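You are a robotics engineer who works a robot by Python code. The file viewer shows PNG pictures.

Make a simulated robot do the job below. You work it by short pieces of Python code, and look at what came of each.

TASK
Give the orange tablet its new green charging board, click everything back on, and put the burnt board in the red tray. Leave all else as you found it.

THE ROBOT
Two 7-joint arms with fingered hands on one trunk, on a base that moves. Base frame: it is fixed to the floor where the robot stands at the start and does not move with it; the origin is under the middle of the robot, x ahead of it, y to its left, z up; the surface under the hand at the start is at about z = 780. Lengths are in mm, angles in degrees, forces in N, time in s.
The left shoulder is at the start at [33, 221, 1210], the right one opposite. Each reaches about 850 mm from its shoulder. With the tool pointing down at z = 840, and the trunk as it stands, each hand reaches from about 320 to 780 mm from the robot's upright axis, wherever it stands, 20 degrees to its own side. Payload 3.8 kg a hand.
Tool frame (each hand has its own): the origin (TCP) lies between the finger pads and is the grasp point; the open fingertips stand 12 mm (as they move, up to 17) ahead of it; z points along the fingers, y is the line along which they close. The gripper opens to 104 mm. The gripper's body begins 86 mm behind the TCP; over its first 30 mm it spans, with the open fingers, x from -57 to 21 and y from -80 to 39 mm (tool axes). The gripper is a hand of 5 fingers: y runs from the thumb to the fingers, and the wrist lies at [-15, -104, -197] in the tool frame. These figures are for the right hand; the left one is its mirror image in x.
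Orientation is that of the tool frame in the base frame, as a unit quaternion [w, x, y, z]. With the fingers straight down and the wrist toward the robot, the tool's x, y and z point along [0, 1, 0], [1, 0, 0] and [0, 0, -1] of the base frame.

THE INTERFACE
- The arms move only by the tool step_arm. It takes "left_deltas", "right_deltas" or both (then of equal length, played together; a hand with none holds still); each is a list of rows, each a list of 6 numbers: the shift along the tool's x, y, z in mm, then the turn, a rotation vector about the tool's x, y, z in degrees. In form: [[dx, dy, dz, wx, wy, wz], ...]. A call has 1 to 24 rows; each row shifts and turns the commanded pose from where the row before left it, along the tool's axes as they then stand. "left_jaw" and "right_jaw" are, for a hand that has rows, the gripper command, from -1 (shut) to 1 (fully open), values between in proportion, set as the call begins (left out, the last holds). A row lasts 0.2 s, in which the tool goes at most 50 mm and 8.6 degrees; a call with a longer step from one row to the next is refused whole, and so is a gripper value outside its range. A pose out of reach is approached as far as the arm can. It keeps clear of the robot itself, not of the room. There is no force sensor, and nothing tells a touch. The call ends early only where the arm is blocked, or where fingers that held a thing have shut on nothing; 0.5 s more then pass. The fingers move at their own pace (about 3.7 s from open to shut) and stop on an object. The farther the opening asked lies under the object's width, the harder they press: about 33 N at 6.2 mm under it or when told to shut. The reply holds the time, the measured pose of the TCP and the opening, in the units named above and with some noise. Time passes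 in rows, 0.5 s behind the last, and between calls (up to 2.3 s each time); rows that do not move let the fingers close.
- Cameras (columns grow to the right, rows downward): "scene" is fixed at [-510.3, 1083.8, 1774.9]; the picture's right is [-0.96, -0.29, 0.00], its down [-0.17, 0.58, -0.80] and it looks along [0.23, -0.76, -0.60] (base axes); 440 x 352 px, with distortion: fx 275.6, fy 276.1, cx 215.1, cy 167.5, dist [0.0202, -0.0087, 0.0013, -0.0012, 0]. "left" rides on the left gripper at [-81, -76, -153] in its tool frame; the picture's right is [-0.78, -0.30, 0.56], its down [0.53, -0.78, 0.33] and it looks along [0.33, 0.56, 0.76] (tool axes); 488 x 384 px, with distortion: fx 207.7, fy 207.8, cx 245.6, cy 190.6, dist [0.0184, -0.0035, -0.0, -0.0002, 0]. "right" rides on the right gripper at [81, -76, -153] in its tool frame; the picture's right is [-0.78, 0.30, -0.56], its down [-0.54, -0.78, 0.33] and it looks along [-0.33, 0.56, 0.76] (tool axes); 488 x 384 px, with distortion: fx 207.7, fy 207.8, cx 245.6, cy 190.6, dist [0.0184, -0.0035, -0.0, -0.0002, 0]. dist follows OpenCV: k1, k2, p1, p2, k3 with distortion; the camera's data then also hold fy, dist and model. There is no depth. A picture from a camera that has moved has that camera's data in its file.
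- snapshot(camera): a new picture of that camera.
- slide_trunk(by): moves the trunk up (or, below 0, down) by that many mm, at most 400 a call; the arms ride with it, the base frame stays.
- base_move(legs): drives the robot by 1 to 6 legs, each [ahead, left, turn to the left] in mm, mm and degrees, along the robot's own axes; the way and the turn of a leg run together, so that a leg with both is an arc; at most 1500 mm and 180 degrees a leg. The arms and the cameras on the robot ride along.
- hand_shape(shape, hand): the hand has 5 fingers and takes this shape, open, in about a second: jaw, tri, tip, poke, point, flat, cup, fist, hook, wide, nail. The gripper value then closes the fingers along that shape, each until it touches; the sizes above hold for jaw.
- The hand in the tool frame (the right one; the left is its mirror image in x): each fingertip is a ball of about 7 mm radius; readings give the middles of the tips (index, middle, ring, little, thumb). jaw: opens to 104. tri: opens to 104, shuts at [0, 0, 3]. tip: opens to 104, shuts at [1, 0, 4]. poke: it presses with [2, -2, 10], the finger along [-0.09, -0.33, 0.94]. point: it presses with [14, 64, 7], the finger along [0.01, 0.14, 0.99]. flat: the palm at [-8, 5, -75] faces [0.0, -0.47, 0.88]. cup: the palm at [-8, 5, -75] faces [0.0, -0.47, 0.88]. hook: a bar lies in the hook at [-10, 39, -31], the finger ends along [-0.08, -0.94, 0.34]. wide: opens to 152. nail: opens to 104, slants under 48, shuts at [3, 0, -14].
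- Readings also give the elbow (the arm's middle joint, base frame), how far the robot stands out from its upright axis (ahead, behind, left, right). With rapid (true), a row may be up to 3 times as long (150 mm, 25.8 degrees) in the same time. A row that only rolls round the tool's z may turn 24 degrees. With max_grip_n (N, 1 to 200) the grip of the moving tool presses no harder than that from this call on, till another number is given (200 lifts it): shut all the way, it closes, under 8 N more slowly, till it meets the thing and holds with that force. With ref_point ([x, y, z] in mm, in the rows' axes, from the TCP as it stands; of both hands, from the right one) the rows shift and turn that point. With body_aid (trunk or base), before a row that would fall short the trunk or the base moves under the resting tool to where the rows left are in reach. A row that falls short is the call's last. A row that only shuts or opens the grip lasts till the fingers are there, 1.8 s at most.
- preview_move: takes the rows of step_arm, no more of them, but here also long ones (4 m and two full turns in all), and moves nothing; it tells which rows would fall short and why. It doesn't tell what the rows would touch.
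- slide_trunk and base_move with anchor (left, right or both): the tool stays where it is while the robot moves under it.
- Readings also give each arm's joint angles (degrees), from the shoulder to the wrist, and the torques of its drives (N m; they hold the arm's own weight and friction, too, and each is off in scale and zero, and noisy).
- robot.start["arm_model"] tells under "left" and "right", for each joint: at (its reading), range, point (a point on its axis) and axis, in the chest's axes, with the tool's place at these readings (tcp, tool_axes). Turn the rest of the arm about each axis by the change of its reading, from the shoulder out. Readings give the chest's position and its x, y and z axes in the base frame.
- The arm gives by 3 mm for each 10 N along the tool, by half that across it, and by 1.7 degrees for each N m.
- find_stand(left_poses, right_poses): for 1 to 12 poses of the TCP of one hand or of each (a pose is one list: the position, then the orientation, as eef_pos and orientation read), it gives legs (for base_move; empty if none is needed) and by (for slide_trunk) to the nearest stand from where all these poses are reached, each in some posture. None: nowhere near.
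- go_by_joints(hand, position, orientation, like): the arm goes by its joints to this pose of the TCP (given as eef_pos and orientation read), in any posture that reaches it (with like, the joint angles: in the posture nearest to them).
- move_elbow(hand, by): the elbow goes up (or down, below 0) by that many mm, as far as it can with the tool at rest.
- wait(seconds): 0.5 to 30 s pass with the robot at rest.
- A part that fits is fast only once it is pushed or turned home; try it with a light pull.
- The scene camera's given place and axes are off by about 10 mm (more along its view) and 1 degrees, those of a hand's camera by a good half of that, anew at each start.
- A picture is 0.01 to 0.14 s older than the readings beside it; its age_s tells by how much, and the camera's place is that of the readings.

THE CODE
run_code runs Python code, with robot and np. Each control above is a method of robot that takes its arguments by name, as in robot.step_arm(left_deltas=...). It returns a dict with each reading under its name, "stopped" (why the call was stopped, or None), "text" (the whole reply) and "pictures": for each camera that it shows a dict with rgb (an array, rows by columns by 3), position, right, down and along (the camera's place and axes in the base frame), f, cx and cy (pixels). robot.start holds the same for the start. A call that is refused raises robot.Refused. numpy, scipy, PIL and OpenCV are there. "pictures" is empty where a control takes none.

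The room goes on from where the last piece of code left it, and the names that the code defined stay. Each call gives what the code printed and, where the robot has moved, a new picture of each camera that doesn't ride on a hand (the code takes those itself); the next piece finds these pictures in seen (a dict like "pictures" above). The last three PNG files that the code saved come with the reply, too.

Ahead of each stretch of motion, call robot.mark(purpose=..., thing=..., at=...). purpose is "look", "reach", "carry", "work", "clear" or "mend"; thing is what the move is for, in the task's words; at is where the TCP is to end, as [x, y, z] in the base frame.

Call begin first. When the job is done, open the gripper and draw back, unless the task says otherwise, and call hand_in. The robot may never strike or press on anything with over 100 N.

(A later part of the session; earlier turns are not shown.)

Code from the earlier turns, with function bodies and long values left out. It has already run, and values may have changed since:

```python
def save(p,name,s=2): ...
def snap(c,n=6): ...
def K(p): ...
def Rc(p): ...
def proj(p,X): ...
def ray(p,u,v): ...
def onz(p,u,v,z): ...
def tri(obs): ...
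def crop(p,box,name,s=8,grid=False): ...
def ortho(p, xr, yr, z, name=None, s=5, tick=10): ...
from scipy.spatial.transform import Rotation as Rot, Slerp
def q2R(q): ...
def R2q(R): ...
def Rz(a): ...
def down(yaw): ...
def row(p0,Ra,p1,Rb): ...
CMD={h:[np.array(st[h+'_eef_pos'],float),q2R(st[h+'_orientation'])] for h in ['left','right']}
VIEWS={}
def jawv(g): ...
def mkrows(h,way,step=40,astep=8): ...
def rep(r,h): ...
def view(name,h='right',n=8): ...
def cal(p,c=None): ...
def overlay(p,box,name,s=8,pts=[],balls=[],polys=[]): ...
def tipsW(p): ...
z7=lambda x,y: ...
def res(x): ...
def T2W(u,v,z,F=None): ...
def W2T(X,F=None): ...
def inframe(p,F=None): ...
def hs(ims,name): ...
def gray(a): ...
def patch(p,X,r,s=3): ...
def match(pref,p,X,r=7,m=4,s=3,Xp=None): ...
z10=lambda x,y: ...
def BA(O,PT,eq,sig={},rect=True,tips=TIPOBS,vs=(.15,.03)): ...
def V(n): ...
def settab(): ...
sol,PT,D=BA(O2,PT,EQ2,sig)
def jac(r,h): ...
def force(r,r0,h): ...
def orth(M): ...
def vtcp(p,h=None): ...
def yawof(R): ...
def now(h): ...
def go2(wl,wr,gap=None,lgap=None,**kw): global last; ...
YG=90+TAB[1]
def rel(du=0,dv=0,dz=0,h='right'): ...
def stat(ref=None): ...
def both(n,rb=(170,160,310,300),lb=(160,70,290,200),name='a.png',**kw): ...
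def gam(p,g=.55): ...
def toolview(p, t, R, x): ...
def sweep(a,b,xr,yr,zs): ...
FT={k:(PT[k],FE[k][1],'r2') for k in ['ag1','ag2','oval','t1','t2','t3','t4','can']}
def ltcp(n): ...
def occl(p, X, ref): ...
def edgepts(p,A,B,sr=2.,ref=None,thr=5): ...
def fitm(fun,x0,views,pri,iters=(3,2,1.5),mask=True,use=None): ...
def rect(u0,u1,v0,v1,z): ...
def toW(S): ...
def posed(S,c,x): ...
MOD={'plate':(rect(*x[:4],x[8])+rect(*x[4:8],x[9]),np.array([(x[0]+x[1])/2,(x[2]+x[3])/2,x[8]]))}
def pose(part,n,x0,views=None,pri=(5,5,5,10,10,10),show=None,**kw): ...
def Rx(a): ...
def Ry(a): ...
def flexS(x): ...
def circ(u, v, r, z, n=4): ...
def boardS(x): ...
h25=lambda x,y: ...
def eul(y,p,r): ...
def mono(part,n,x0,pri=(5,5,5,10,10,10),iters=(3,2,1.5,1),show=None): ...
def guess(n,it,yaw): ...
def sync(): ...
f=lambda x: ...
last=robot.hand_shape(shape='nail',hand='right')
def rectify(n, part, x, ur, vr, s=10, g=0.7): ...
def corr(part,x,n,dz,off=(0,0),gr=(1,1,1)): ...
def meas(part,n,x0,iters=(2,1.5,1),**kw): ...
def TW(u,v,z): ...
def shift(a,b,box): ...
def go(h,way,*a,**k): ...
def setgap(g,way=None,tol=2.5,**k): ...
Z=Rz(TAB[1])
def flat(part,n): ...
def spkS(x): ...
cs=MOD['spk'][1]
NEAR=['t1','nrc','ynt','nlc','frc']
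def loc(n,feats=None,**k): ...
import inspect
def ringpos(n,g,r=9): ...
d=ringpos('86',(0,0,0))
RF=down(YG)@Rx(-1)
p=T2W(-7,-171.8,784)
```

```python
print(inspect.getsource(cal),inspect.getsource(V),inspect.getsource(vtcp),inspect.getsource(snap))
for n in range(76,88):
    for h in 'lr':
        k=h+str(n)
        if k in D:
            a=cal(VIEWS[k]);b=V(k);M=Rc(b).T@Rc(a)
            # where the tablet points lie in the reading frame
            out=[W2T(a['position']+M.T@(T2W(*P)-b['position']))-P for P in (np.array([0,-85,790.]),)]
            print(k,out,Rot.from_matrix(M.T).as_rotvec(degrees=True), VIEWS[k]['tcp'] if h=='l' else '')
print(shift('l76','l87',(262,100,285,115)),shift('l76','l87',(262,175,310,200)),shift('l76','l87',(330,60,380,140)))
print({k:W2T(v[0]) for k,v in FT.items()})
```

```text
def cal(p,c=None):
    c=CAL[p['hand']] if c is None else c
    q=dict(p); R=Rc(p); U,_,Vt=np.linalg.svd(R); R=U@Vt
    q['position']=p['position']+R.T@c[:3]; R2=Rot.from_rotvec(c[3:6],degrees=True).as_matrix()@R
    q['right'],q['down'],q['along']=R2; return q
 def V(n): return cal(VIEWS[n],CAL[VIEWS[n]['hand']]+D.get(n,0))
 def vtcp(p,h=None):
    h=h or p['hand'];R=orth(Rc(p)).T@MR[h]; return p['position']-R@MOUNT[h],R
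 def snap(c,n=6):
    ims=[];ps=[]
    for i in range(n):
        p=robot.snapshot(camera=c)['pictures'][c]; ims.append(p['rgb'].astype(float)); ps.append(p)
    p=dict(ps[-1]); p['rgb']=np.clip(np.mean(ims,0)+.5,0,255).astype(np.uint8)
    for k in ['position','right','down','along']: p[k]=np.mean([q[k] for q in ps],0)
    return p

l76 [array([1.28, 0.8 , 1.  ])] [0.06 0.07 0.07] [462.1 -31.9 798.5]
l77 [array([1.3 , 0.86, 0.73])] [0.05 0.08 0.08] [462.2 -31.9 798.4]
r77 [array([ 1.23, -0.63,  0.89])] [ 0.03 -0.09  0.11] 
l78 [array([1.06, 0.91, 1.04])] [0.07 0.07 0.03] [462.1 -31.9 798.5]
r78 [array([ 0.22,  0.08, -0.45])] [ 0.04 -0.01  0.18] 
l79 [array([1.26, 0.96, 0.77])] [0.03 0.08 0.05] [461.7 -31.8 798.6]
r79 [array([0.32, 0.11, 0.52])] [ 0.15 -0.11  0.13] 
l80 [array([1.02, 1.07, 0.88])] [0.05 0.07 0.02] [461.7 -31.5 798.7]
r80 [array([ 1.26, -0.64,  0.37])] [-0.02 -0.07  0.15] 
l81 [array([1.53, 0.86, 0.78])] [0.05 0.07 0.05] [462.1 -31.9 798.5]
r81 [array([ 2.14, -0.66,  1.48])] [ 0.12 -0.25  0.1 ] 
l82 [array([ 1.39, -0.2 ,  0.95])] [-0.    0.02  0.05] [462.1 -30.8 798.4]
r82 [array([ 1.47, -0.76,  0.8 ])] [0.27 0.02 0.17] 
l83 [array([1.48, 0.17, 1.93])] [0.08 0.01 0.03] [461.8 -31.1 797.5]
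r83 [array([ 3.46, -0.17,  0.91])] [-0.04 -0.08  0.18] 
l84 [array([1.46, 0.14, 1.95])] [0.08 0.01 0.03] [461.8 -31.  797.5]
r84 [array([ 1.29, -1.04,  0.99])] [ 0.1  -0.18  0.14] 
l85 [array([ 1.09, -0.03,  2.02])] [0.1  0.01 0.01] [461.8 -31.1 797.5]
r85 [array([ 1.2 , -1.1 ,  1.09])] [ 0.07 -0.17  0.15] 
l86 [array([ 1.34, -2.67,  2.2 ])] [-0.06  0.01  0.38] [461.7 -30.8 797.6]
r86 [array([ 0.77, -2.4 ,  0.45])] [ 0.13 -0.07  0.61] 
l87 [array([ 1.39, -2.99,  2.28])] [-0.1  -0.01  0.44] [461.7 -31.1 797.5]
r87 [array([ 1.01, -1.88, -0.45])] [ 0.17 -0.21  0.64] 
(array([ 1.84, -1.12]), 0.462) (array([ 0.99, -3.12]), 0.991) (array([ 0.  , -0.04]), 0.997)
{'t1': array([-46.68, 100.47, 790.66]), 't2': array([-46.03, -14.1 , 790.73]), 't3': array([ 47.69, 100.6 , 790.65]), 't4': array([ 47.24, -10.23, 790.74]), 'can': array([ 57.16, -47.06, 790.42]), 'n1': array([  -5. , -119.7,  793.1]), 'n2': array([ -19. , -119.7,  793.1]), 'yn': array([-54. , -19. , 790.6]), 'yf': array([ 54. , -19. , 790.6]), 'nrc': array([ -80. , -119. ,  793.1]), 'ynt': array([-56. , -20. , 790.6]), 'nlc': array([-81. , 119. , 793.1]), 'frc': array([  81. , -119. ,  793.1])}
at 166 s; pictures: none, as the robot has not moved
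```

```python
TMc=T2W(0,-85,790);TMR=Rz(.42);TMt=Z@np.array([0,-2.6,0.])
def T2R(u,v,z): return TMR@(T2W(u,v,z)-TMc)+TMc+TMt
def R2V(X): return TMR.T@(np.array(X)-TMt-TMc)+TMc
def virt(p):
    p['position']=R2V(p['position']);p['tcp']=R2V(p['tcp']);p['R']=TMR.T@p['R']
    for k in ['right','down','along']: p[k]=TMR.T@p[k]
    return p
_view=view
def view(name,h='right',n=8): return virt(_view(name,h,n))
for k in ['r87','l87']: virt(VIEWS[k])
loc('r87',list(FT));loc('l87');print(W2T(ltcp('r87')[0]),W2T(R2V(CMD['right'][0])))
for z0 in (783.5,785):
    x=pose('flex','87',np.r_[-15,-168.5,z0,0,0,-1],iters=(2,1.2,.9,.9),show='a.png')
```

```text
r87 shift [-1.27  0.5   0.88] rot [ 0.22  0.12 -0.22] {'t1': 0.1, 't2': 0.1, 't3': 0.1, 't4': 0.3, 'yn': 0.2, 'ynt': 0.2, 'nlc': 0.3}
l87 shift [-1.15  0.75 -2.01] rot [-0.08 -0.08 -0.05] {'t1': 0.1, 't2': 0.1, 't3': 0.2, 'yn': 0.1}
[ -12.95 -167.86  788.28] [  -7.62 -169.15  784.  ]
flex 87 pose [ -15.84 -168.05  784.38   -1.18   -0.82   -1.82] sd [0.09 0.06 0.1  0.65 0.34 0.23] 0.09 130 | off home [-34.53 -84.32  -8.74] | in tool [ 2.89 -0.26  3.9 ]
flex 87 pose [ -15.84 -168.05  784.38   -1.18   -0.82   -1.82] sd [0.09 0.06 0.1  0.65 0.34 0.23] 0.09 130 | off home [-34.53 -84.32  -8.74] | in tool [ 2.89 -0.26  3.9 ]
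at 166 s; pictures: a.png
```

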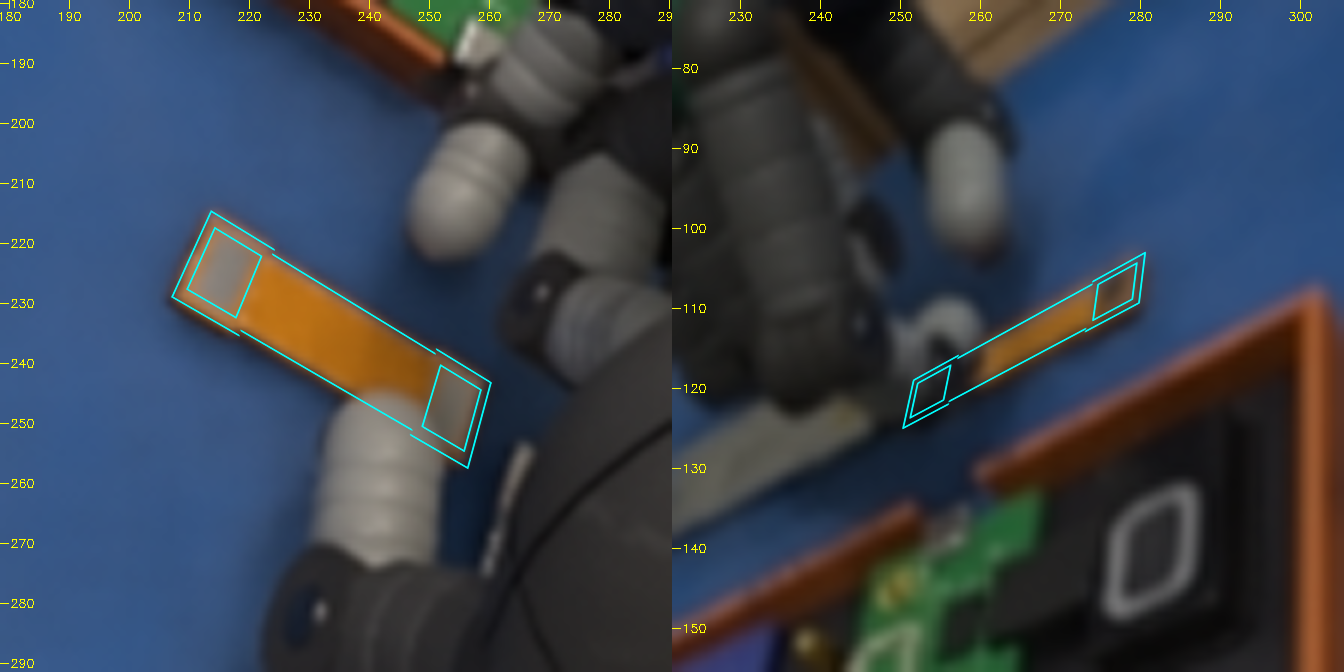

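```python
p=rel(3.0,-.2,-13.5)
go('right',[(rel(3.0,-.2,-7),None,8),(p,None,7),(p,None)]);stat()
both('88',lb=(200,50,340,190),name='b.png');loc('r88',list(FT));loc('l88');print(W2T(ltcp('r88')[0]),W2T(R2V(CMD['right'][0])))
xf=x.copy()
x=pose('flex','88',xf,iters=(2,1.2,.9),show='a.png')
```

```text
right t 167.3 pos [472.8, -235.5, 772.6] err [-0.8  2.   2.1] rot [-0.4 -0.2  0.1] gap 23.6 tq [3.79, 9.22, 7.89, 2.38, 0.46, 0.34, -0.1] 
  T [  -4.59 -170.49  773.06] yaw 89.95 F (array([-0.7, -0.7,  3.6]), 2.6) tips [3.3, 19.8, -14.0] [1.8, -19.2, -15.2]
r88 shift [-3.41  0.41  0.78] rot [ 0.13  0.05 -0.27] {'t1': 0.1, 't2': 0.2, 't3': 0.1, 't4': 0.0, 'yn': 0.2, 'yf': 0.1, 'ynt': 0.3, 'nlc': 0.2}
l88 shift [-1.27  0.72 -2.  ] rot [-0.08 -0.04 -0.05] {'t1': 0.2, 't2': 0.1, 't3': 0.2, 'yn': 0.1}
[  -8.72 -167.91  773.57] [  -4.62 -169.37  770.5 ]
flex 88 pose [ -15.92 -167.69  784.61   -1.16   -0.77   -1.73] sd [0.1  0.06 0.1  0.55 0.33 0.22] 0.12 142 | off home [-34.61 -83.97  -8.51] | in tool [  7.18   0.23 -11.04]
at 167 s; pictures: scene, b.png, a.png
```

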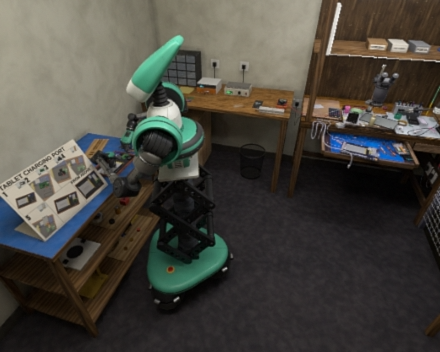

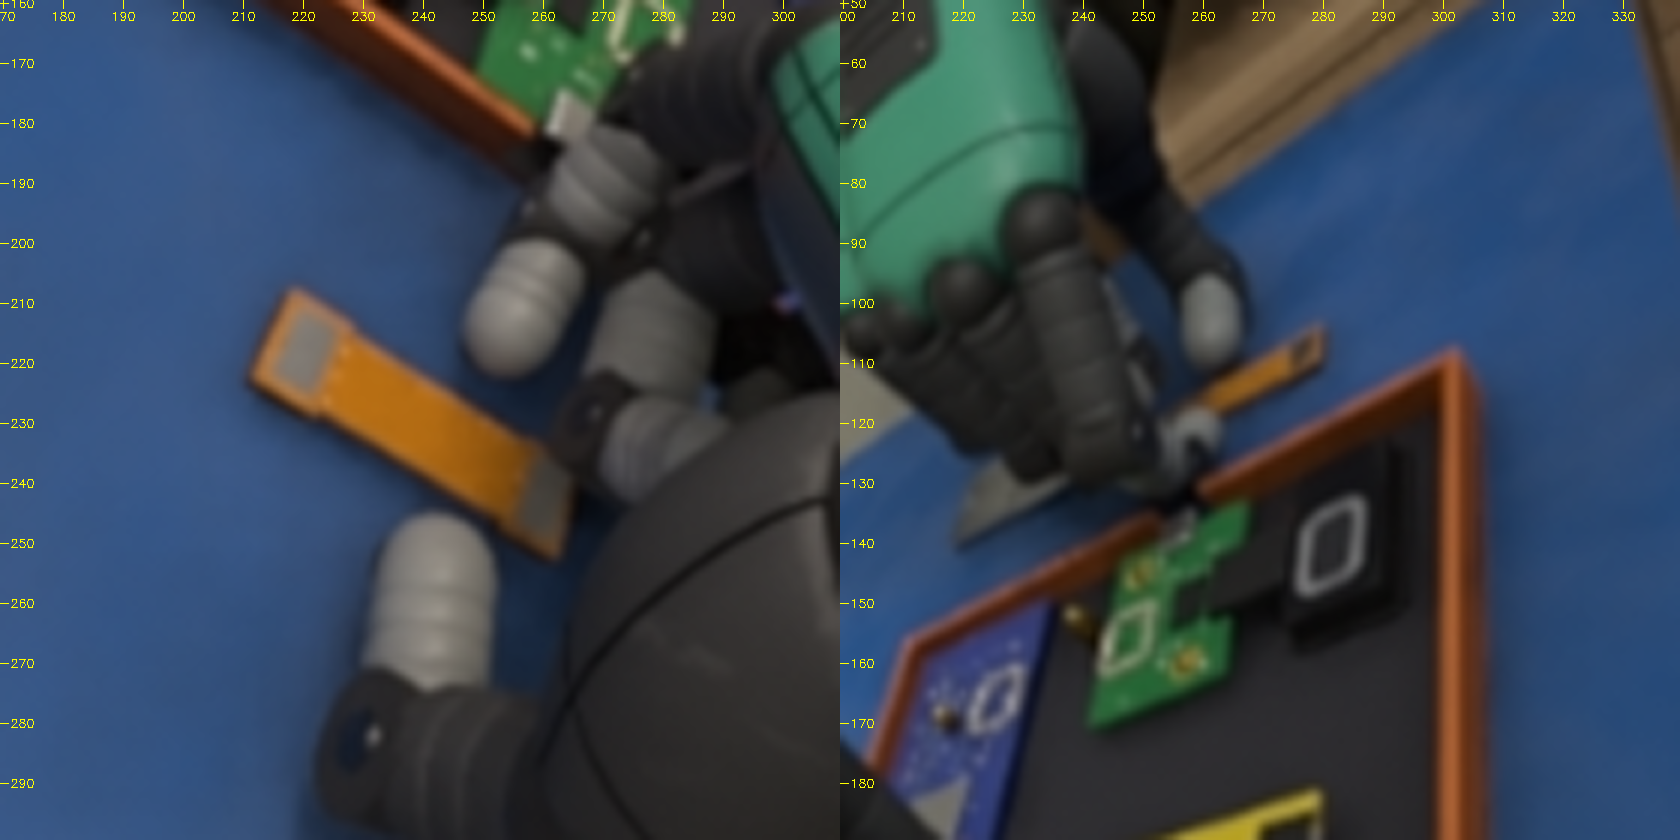

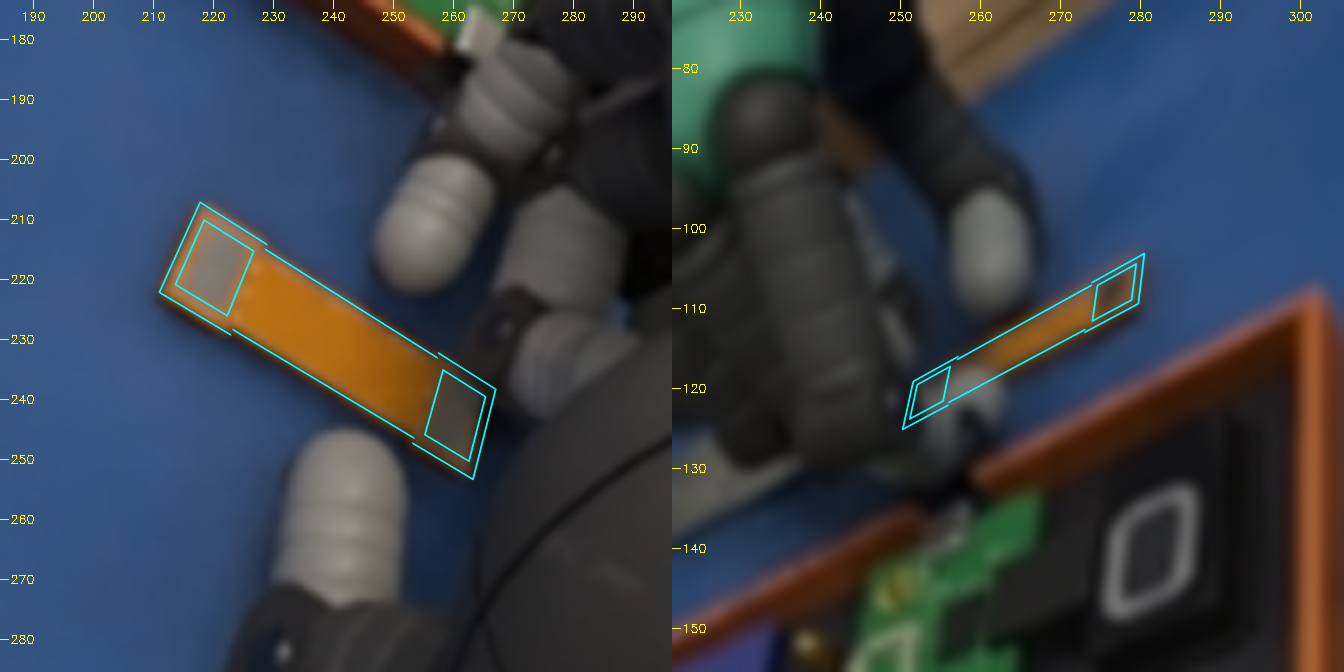

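```python
p=rel(-.6,0,.6)
go('right',[(p,None)],gap=0,max_grip_n=8);stat()
for i in range(2):
    if last['right_finger_gap']>11.5: go('right',[(p,None)],gap=0);stat()
both('89',lb=(200,50,340,190),name='b.png');loc('r89',list(FT),verbose=False);loc('l89',verbose=False);print(W2T(ltcp('r89')[0]))
x=pose('flex','89',xf,iters=(2,1.2,.9),show='a.png')
```

```text
right t 169.0 pos [473.1, -236.7, 773.1] err [0.1 0.7 2. ] rot [-0.4 -0.1 -0.1] gap 7.7 tq [3.71, 10.13, 8.34, 2.53, 0.52, -0.01, 0.02] 
  T [  -6.8  -170.95  773.77] yaw 89.94 F (array([0.9, 0.7, 0.6]), 1.6) tips [4.3, 9.1, -13.9] [2.8, -13.1, -15.8]
[  -9.39 -168.14  774.04]
flex 89 pose [ -16.3  -169.26  784.48   -1.14   -0.5    -0.8 ] sd [0.09 0.08 0.13 0.68 0.37 0.27] 0.13 115 | off home [-34.99 -85.54  -8.63] | in tool [  6.89  -1.12 -10.46]
at 169 s; pictures: scene, b.png, a.png
```

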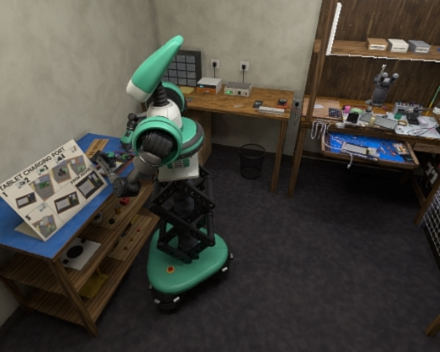

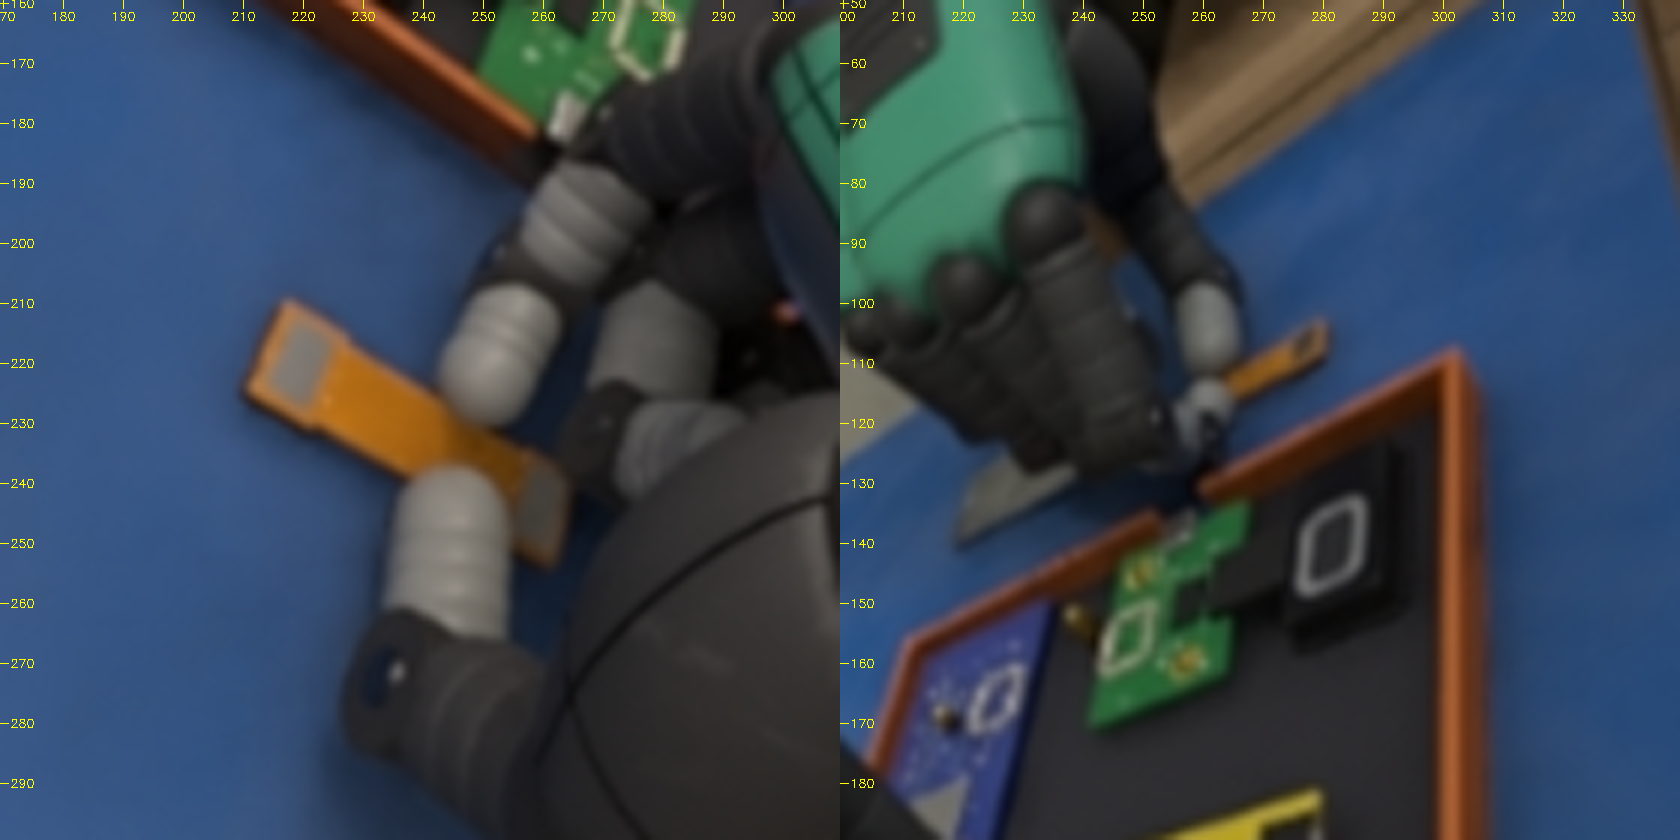

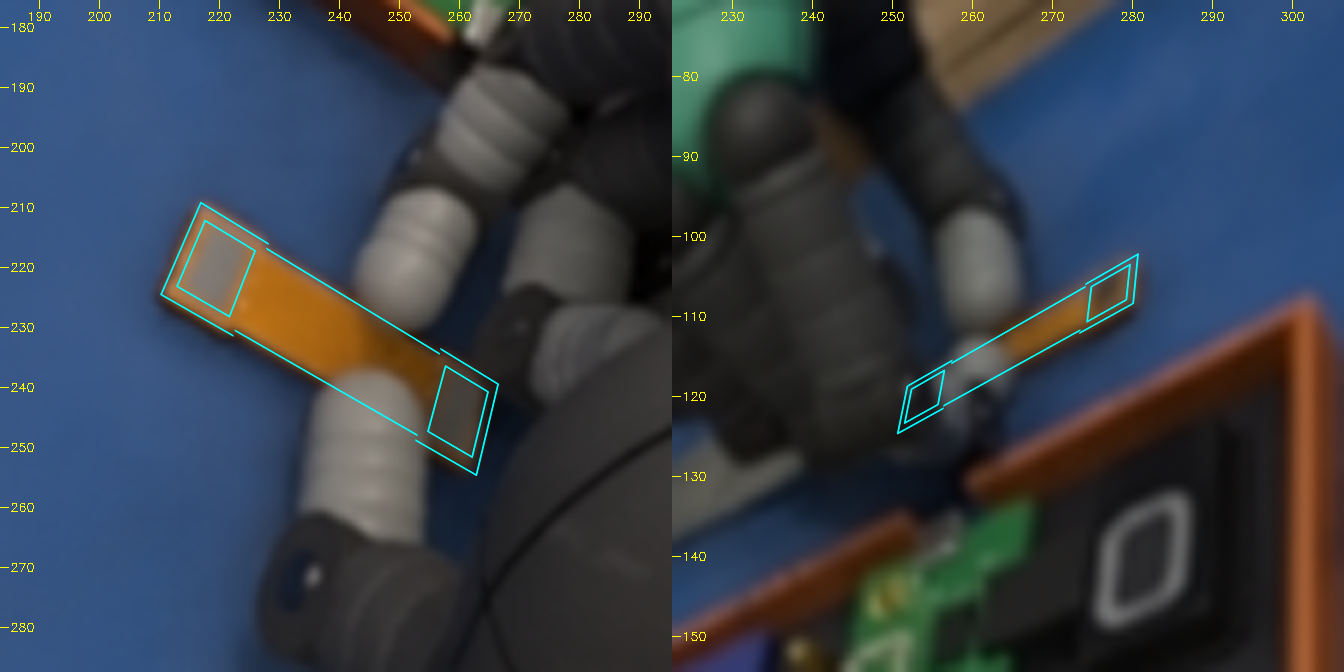

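```python
robot.mark(purpose='carry',thing='orange flex cable',at=[float(a) for a in T2R(25.6,-82.6,782.6)])
go('right',[(rel(0,0,16),None,8),(rel(3,8,25),None,14)]);Rfree=last
view('r90');view('l90','left');loc('r90',list(FT),verbose=False);loc('l90',verbose=False);print(W2T(ltcp('r90')[0]),W2T(R2V(CMD['right'][0])))
x=pose('flex','90',guess('r90',(6.9,-1.1,-10.4),-.8),iters=(2,1.2,.9),show='a.png')
```

```text
right t 170.7 pos [475.8, -228.4, 798.7] err [-0.7  1.2  2.6] rot [-0.4 -0.1 -0.1] gap 5.0 tq [4.31, 10.18, 9.12, 2.93, 0.77, 0.06, 0.04] 
[  -7.01 -160.04  798.84] [  -2.16 -161.39  796.1 ]
flex 90 pose [ -14.35 -162.22  808.5     9.78   -3.91   -0.39] sd [0.08 0.09 0.12 0.93 0.38 0.23] 0.11 71 | off home [-33.04 -78.5   15.39] | in tool [ 7.29 -2.18 -9.7 ]
at 171 s; pictures: scene, a.png
```

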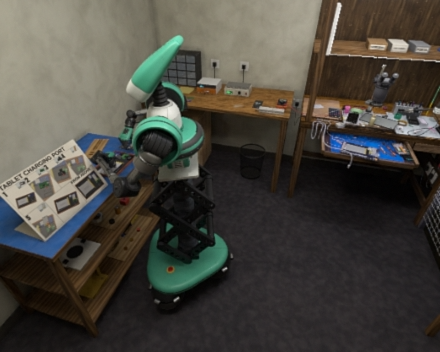

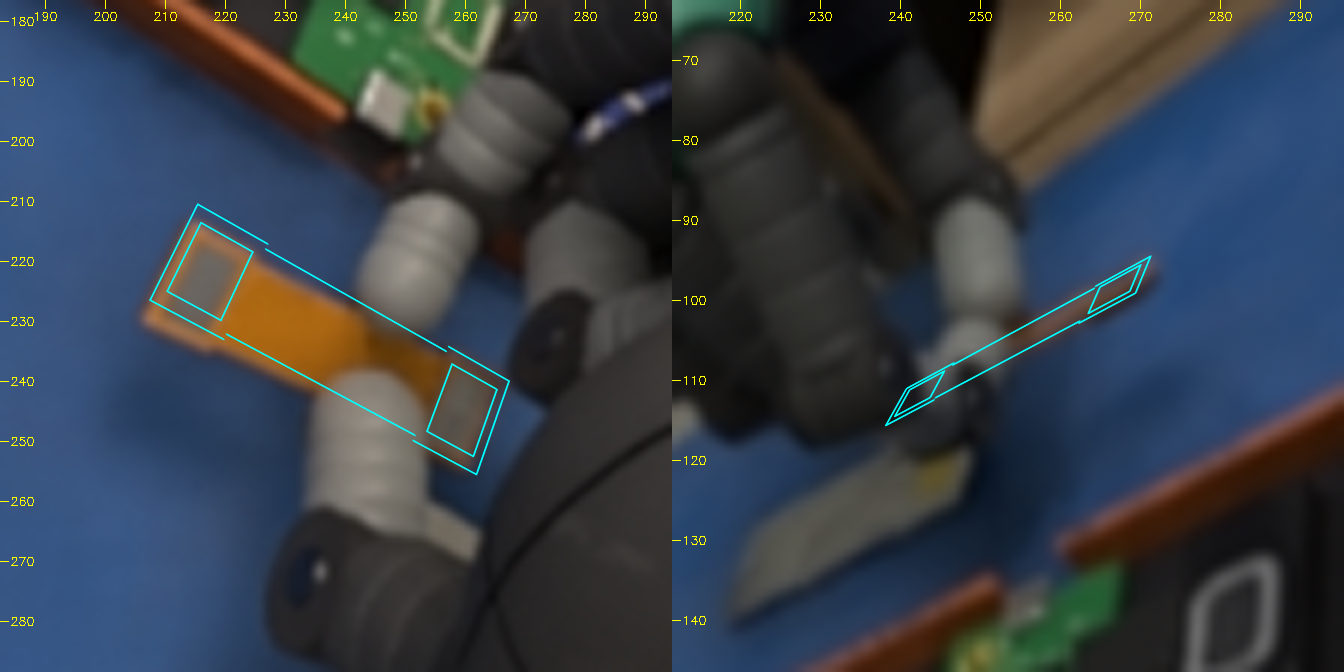

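```python
def multi(part,n,x0,sd,N=30,iters=(2,1.2,.9),views=None,top=4,pri=(5,5,5,20,20,10)):
    S_,c_=MOD[part];rs=np.random.RandomState(0);res=[]
    for i in range(N):
        g=np.array(x0,float)+rs.randn(6)*sd*(i>0)
        try: xx,s,e,m=fitm(lambda x:posed(S_,c_,x),g,views or ['r'+n,'l'+n],np.array(pri,float),iters=iters)
        except Exception: continue
        res.append((m,e,xx))
    res.sort(key=lambda r:-r[0]/(r[1]+.25))
    for r in res[:top]: print(r)
    return res[0][2]
x=multi('flex','90',[-14.5,-163,807,20,-3,2],np.array([.7,1,1,8,3,2]),N=25)
x=pose('flex','90',x,iters=(1.2,.9),show='a.png');print(last['right_fingertips'])
both('90b',rb=(195,195,285,275),lb=(220,70,300,140),name='b.png')
```

```text
(122, 0.14, array([ -13.7 , -162.7 ,  806.29,   25.53,   -3.66,    3.46]))
(115, 0.12, array([ -13.63, -162.62,  806.44,   25.38,   -4.1 ,    3.78]))
(123, 0.15, array([ -13.71, -162.71,  806.34,   25.5 ,   -3.77,    3.44]))
(122, 0.15, array([ -13.7 , -162.7 ,  806.31,   25.49,   -3.7 ,    3.44]))
flex 90 pose [ -13.7  -162.69  806.29   25.54   -3.65    3.46] sd [0.08 0.1  0.2  0.78 0.65 0.2 ] 0.14 122 | off home [-32.39 -78.97  13.17] | in tool [ 6.64 -2.66 -7.49]
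[[4.0, 6.9, -14.5], [-9.7, -2.6, -58.8], [-24.3, -3.2, -65.4], [-36.7, -5.4, -69.9], [1.6, -13.0, -14.5]]
at 171 s; pictures: a.png, b.png
```

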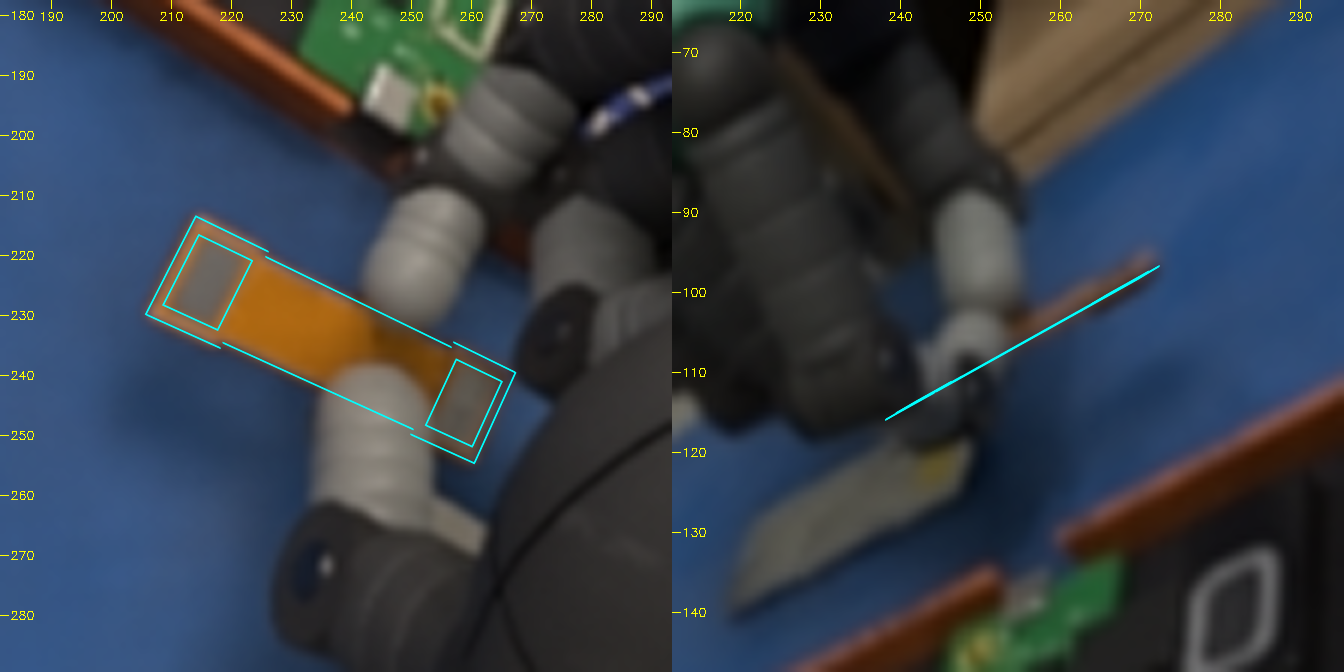

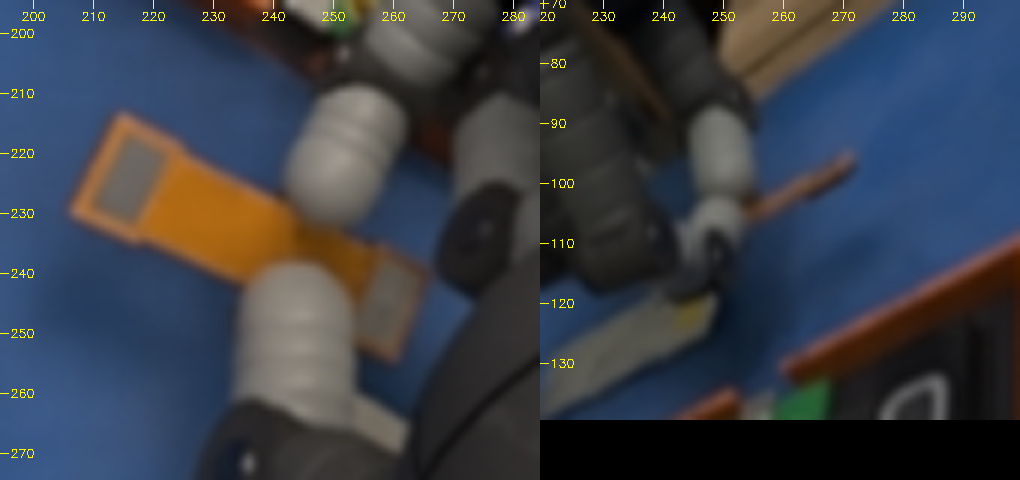

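```python
xg=np.array([-14.2,-163.2,807.4,13,-3,3])
p,R_=corr('flex',xg,'90',10);print(W2T(R2V(p)))
go('right',[(p+[0,0,4]+Z@np.array([0,-4,0]),R_,14),(p,None,5),(p,None)]);Rfree=last;stat()
both('91',lb=(190,70,330,210),name='b.png');loc('r91',list(FT));loc('l91');print(W2T(ltcp('r91')[0]),W2T(R2V(CMD['right'][0])))
print(shift('r90','r91',(210,218,240,236)))
g=guess('r91',(7,-3,-8.7),0);g[3]=7
x=multi('flex','91',g,np.array([.5,.7,.8,5,2,1]),N=15)
x=pose('flex','91',x,iters=(1.2,.9),show='a.png')
```

```text
[ 30.92 -84.56 791.  ]
right t 173.1 pos [514.8, -154.7, 792.7] err [0.7 0.2 1.7] rot [-0.2 -0.4  0.1] gap 4.6 tq [7.94, 9.5, 9.16, 2.77, 0.51, 0.26, -0.01] 
  T [ 30.34 -85.45 794.41] yaw 87.2 F (array([-0., -0., -0.]), 0.0) tips [3.9, 8.7, -14.0] [1.6, -13.0, -14.5]
r91 shift [-0.72 -0.64 -0.7 ] rot [ 0.1   0.25 -0.16] {'t2': 0.0, 't3': 0.4, 'n1': 0.5, 'n2': 0.5, 'yn': 0.0, 'ynt': 0.2, 'nlc': 0.5}
l91 shift [-1.24  0.7  -2.13] rot [-0.08 -0.07 -0.05] {'t1': 0.1, 't2': 0.1, 't3': 0.2, 'yn': 0.1}
[ 28.99 -84.34 793.31] [ 30.92 -84.56 791.  ]
(array([ 0.44, -0.17]), 0.861)
(123, 0.15, array([ 22.18, -84.8 , 803.92,  -0.95,  -1.61,   0.49]))
(122, 0.15, array([ 22.19, -84.79, 803.91,  -0.82,  -1.71,   0.46]))
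(125, 0.16, array([ 22.3 , -84.78, 803.89,  -0.88,  -1.54,   0.5 ]))
(125, 0.16, array([ 22.3 , -84.78, 803.9 ,  -0.83,  -1.53,   0.51]))
flex 91 pose [ 22.29 -84.78 803.9   -0.83  -1.53   0.51] sd [0.1  0.05 0.1  0.9  0.28 0.17] 0.16 125 | off home [ 3.6  -1.06 10.78] | in tool [ 7.1  -3.09 -9.86]
at 173 s; pictures: scene, b.png, a.png
```

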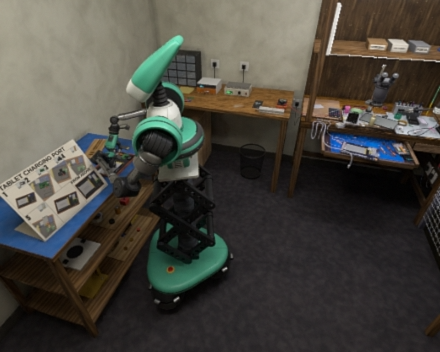

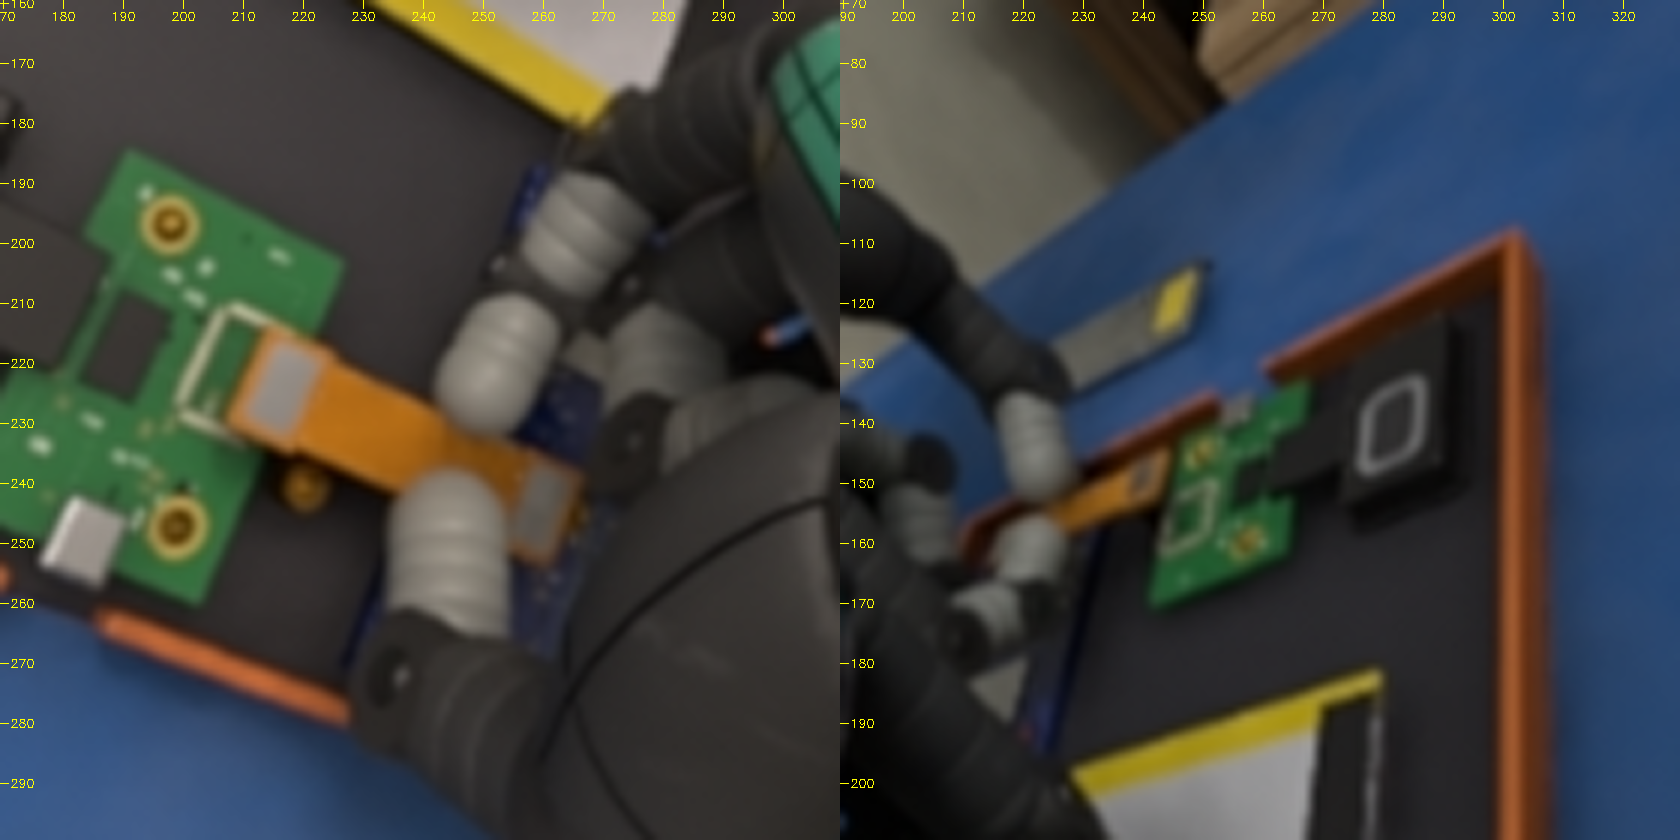

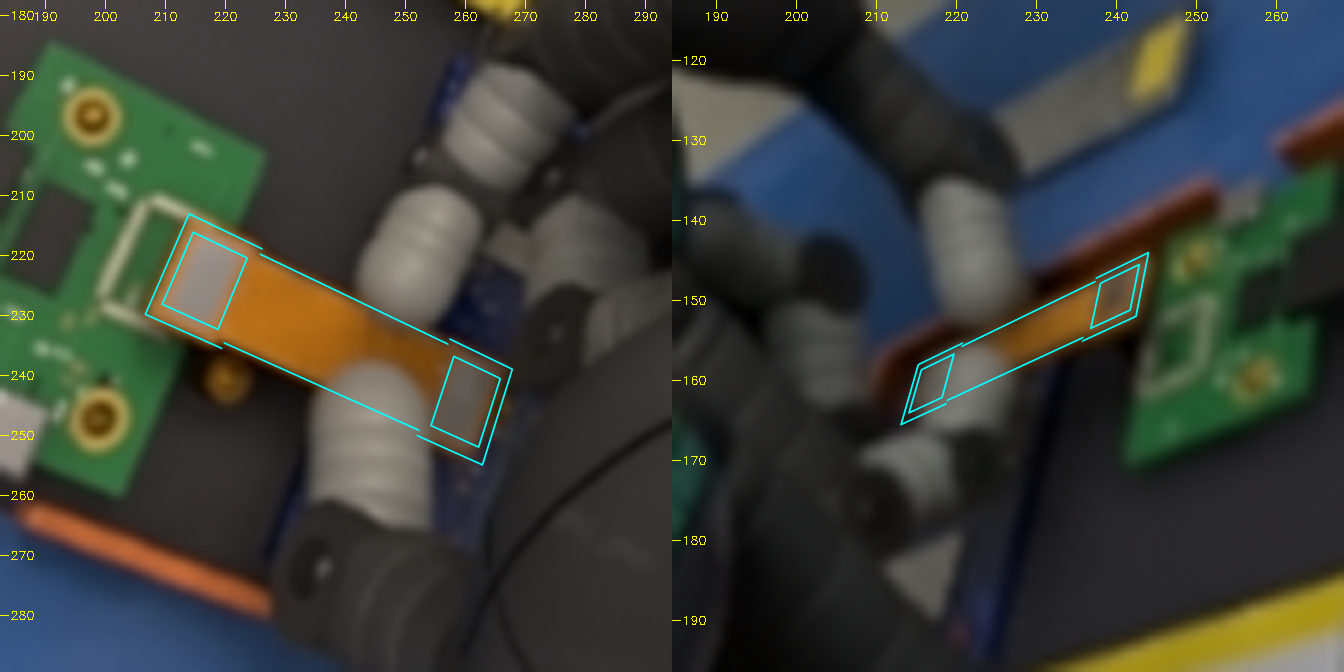

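```python
for n in ['r91','l91','r90','r87','l87','l76','r73','l73']:
    try: flat('board',n)
    except Exception as e: print(n,e)
for n in range(10,18):
    if 'r%d'%n in D and 'l%d'%n in D:
        try: pose('flex',str(n),np.r_[MOD['flex'][1],0,0,0],iters=(1.2,.9))
        except Exception as e: print(n,e)
print(MOD['flex'])
hs([ortho(inframe(V(n)),(-30,60),(-120,-55),790.3,None,8) for n in ['r73','r91','l87']],'a.png')
```

```text
flat r91 [0.48 0.06] 0.1 0.06
  flat l91 [0.01 0.57] -0.26 0.18
  flat r90 [ 0.51 -0.77] 0.05 0.24
  flat r87 [ 0.23 -0.96] 0.16 0.2
  flat l87 [0.06 0.65] -0.21 0.17
  flat l76 [ 0.37 -0.15] -0.52 0.16
  flat r73 [-2.04  0.04] 5.34 0.23
  flat l73 [ 0.31 -0.21] -0.4 0.14
flex 10 pose [ 18.2  -83.24 793.41   4.15   3.09   0.85] sd [0.15 0.3  0.66 1.6  1.82 0.8 ] 0.1 45 | off home [-0.49  0.48  0.29] | in tool [ 9.91 -0.23 -2.02]
flex 11 pose [ 18.44 -83.65 793.09  -0.44  -0.63  -0.52] sd [0.09 0.07 0.06 0.44 0.21 0.26] 0.1 151 | off home [-0.25  0.07 -0.02] | in tool [ 40.95 103.74  -5.05]
flex 12 pose [ 18.47 -83.68 793.1   -0.19  -0.6   -0.46] sd [0.08 0.07 0.06 0.4  0.19 0.26] 0.1 156 | off home [-0.22  0.04 -0.01] | in tool [ 42.68 104.3  -16.2 ]
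flex 13 pose [ 18.76 -83.95 793.32  -2.57  -0.55  -0.25] sd [0.08 0.06 0.08 0.6  0.28 0.24] 0.14 153 | off home [ 0.07 -0.23  0.2 ] | in tool [17.53 35.93 17.07]
flex 14 pose [ 18.54 -83.73 793.4   -3.13  -1.24  -0.18] sd [0.07 0.05 0.09 0.65 0.32 0.22] 0.12 141 | off home [-0.15 -0.    0.28] | in tool [6.11 0.38 1.98]
flex 16 pose [ 18.45 -83.6  793.43   0.36  -0.84  -0.38] sd [0.08 0.09 0.13 0.9  0.36 0.29] 0.2 127 | off home [-0.24  0.13  0.31] | in tool [  6.26  -0.06 -11.61]
flex 17 pose [ 19.27 -83.52 791.77  -0.56  -0.44   0.93] sd [0.1  0.14 0.18 1.04 0.6  0.4 ] 0.15 68 | off home [ 0.58  0.2  -1.34] | in tool [ 5.44 -0.67 -0.7 ]
([(array([  2.92, -90.14, 793.11]), array([ 34.46, -90.14, 793.11])), (array([  2.92, -77.31, 793.11]), array([ 34.46, -77.31, 793.11])), (array([ -8.47, -90.92, 793.11]), array([  2.92, -90.92, 793.11])), (array([ -8.47, -76.53, 793.11]), array([  2.92, -76.53, 793.11])), (array([ -8.47, -90.92, 793.11]), array([ -8.47, -76.53, 793.11])), (array([ -6.95, -88.88, 793.21]), array([  1.41, -88.88, 793.21])), (array([  1.41, -88.88, 793.21]), array([  1.41, -78.57, 793.21])), (array([  1.41, -78.57, 793.21]), array([ -6.95, -78.57, 793.21])), (array([ -6.95, -78.57, 793.21]), array([ -6.95, -88.88, 793.21])), (array([ 45.85, -90.92, 793.11]), array([ 34.46, -90.92, 793.11])), (array([ 45.85, -76.53, 793.11]), array([ 34.46, -76.53, 793.11])), (array([ 45.85, -90.92, 793.11]), array([ 45.85, -76.53, 793.11])), (array([ 35.97, -88.88, 793.21]), array([ 44.33, -88.88, 793.21])), (array([ 44.33, -88.88, 793.21]), array([ 44.33, -78.57, 793.21])), (array([ 44.33, -78.57, 793.21]), array([ 35.97, -78.57, 793.21])), (array([ 35.97, -78.57, 793.21]), array([ 35.97, -88.88, 793.21]))], array([ 18.69, -83.72, 793.11]))
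at 173 s; pictures: a.png
```

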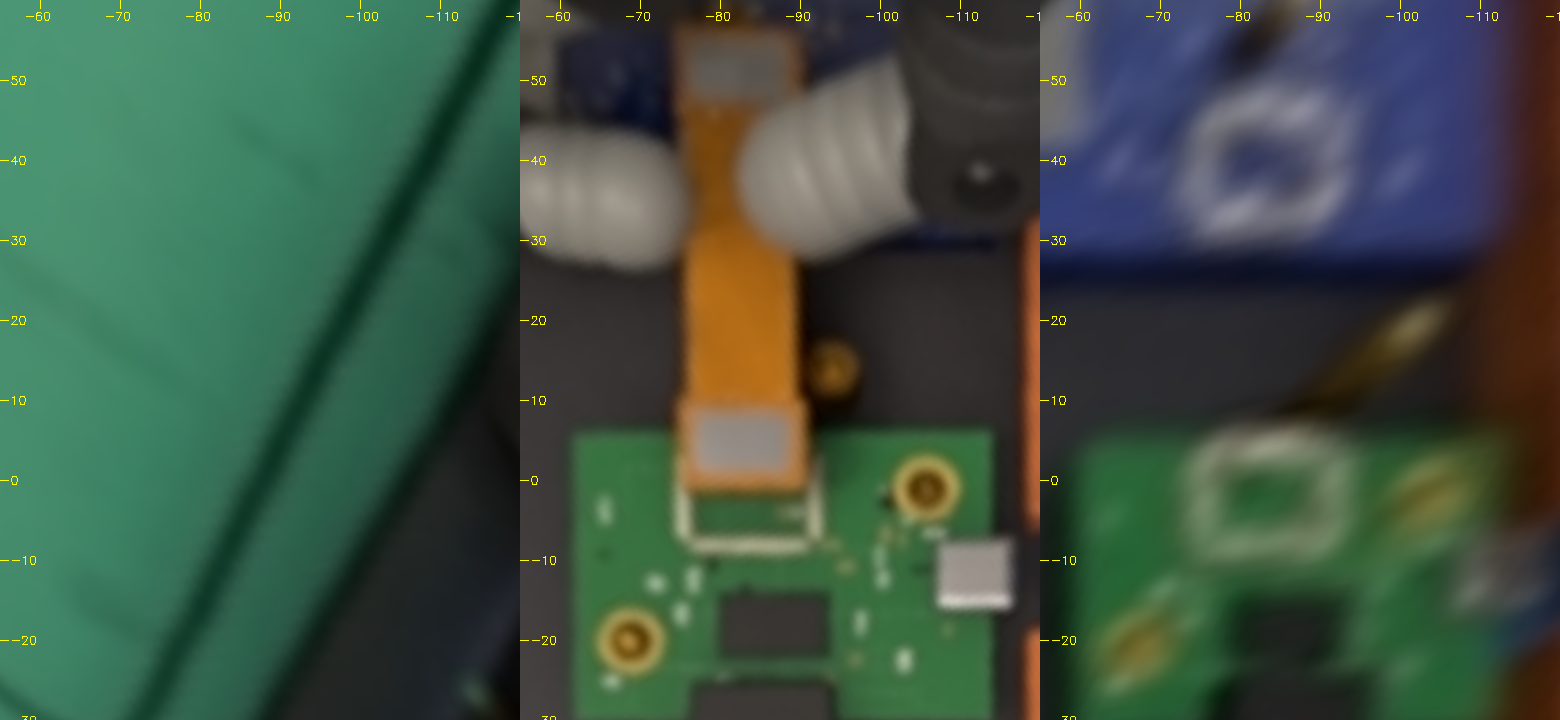

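```python
FB=np.array([-.2,.05,.2,-1,-.8,-.35])
p,R_=corr('flex',x-FB,'91',3.2,off=(.2,0))
go('right',[(p+[0,0,3],R_,7),(p,None,5),(p,None)]);stat()
def measf(n,g):
    both(n,lb=(190,70,330,210),name='b.png');loc('r'+n,list(FT));loc('l'+n,verbose=False);print(W2T(ltcp('r'+n)[0]),W2T(R2V(CMD['right'][0])))
    flat('board','r'+n);flat('board','l'+n)
    return pose('flex',n,g() if callable(g) else g,iters=(1.5,1.2,.9),show='a.png')
x=measf('92',lambda:guess('r92',(7.1,-3.1,-9.9),0))
```

```text
right t 174.4 pos [510.5, -153.1, 785.5] err [0.  0.6 2. ] rot [-0.4 -0.3  0.1] gap 5.1 tq [7.3, 9.65, 8.73, 3.35, 0.59, 0.29, -0.02] 
  T [ 24.03 -85.72 786.06] yaw 86.5 F (array([ 0.2, -0.6,  0.7]), 0.0) tips [2.8, 9.9, -13.1] [2.0, -11.5, -15.0]
r92 shift [ 0.06  0.71 -0.27] rot [ 0.02 -0.02 -0.2 ] {'t2': 0.0, 'n1': 0.6, 'n2': 0.8, 'yn': 0.1, 'ynt': 0.2, 'nlc': 0.1}
[ 24.05 -82.67 785.76] [ 27.2  -83.55 783.53]
  flat r92 [ 0.08 -0.11] 0.13 0.09
  flat l92 [-0.15  0.58] 0.03 0.2
flex 92 pose [ 17.17 -81.92 795.88 -14.86  -1.02   1.48] sd [0.08 0.05 0.11 0.73 0.29 0.18] 0.13 117 | off home [-1.52  1.81  2.76] | in tool [ 7.45 -1.93 -9.54]
at 174 s; pictures: scene, b.png, a.png
```

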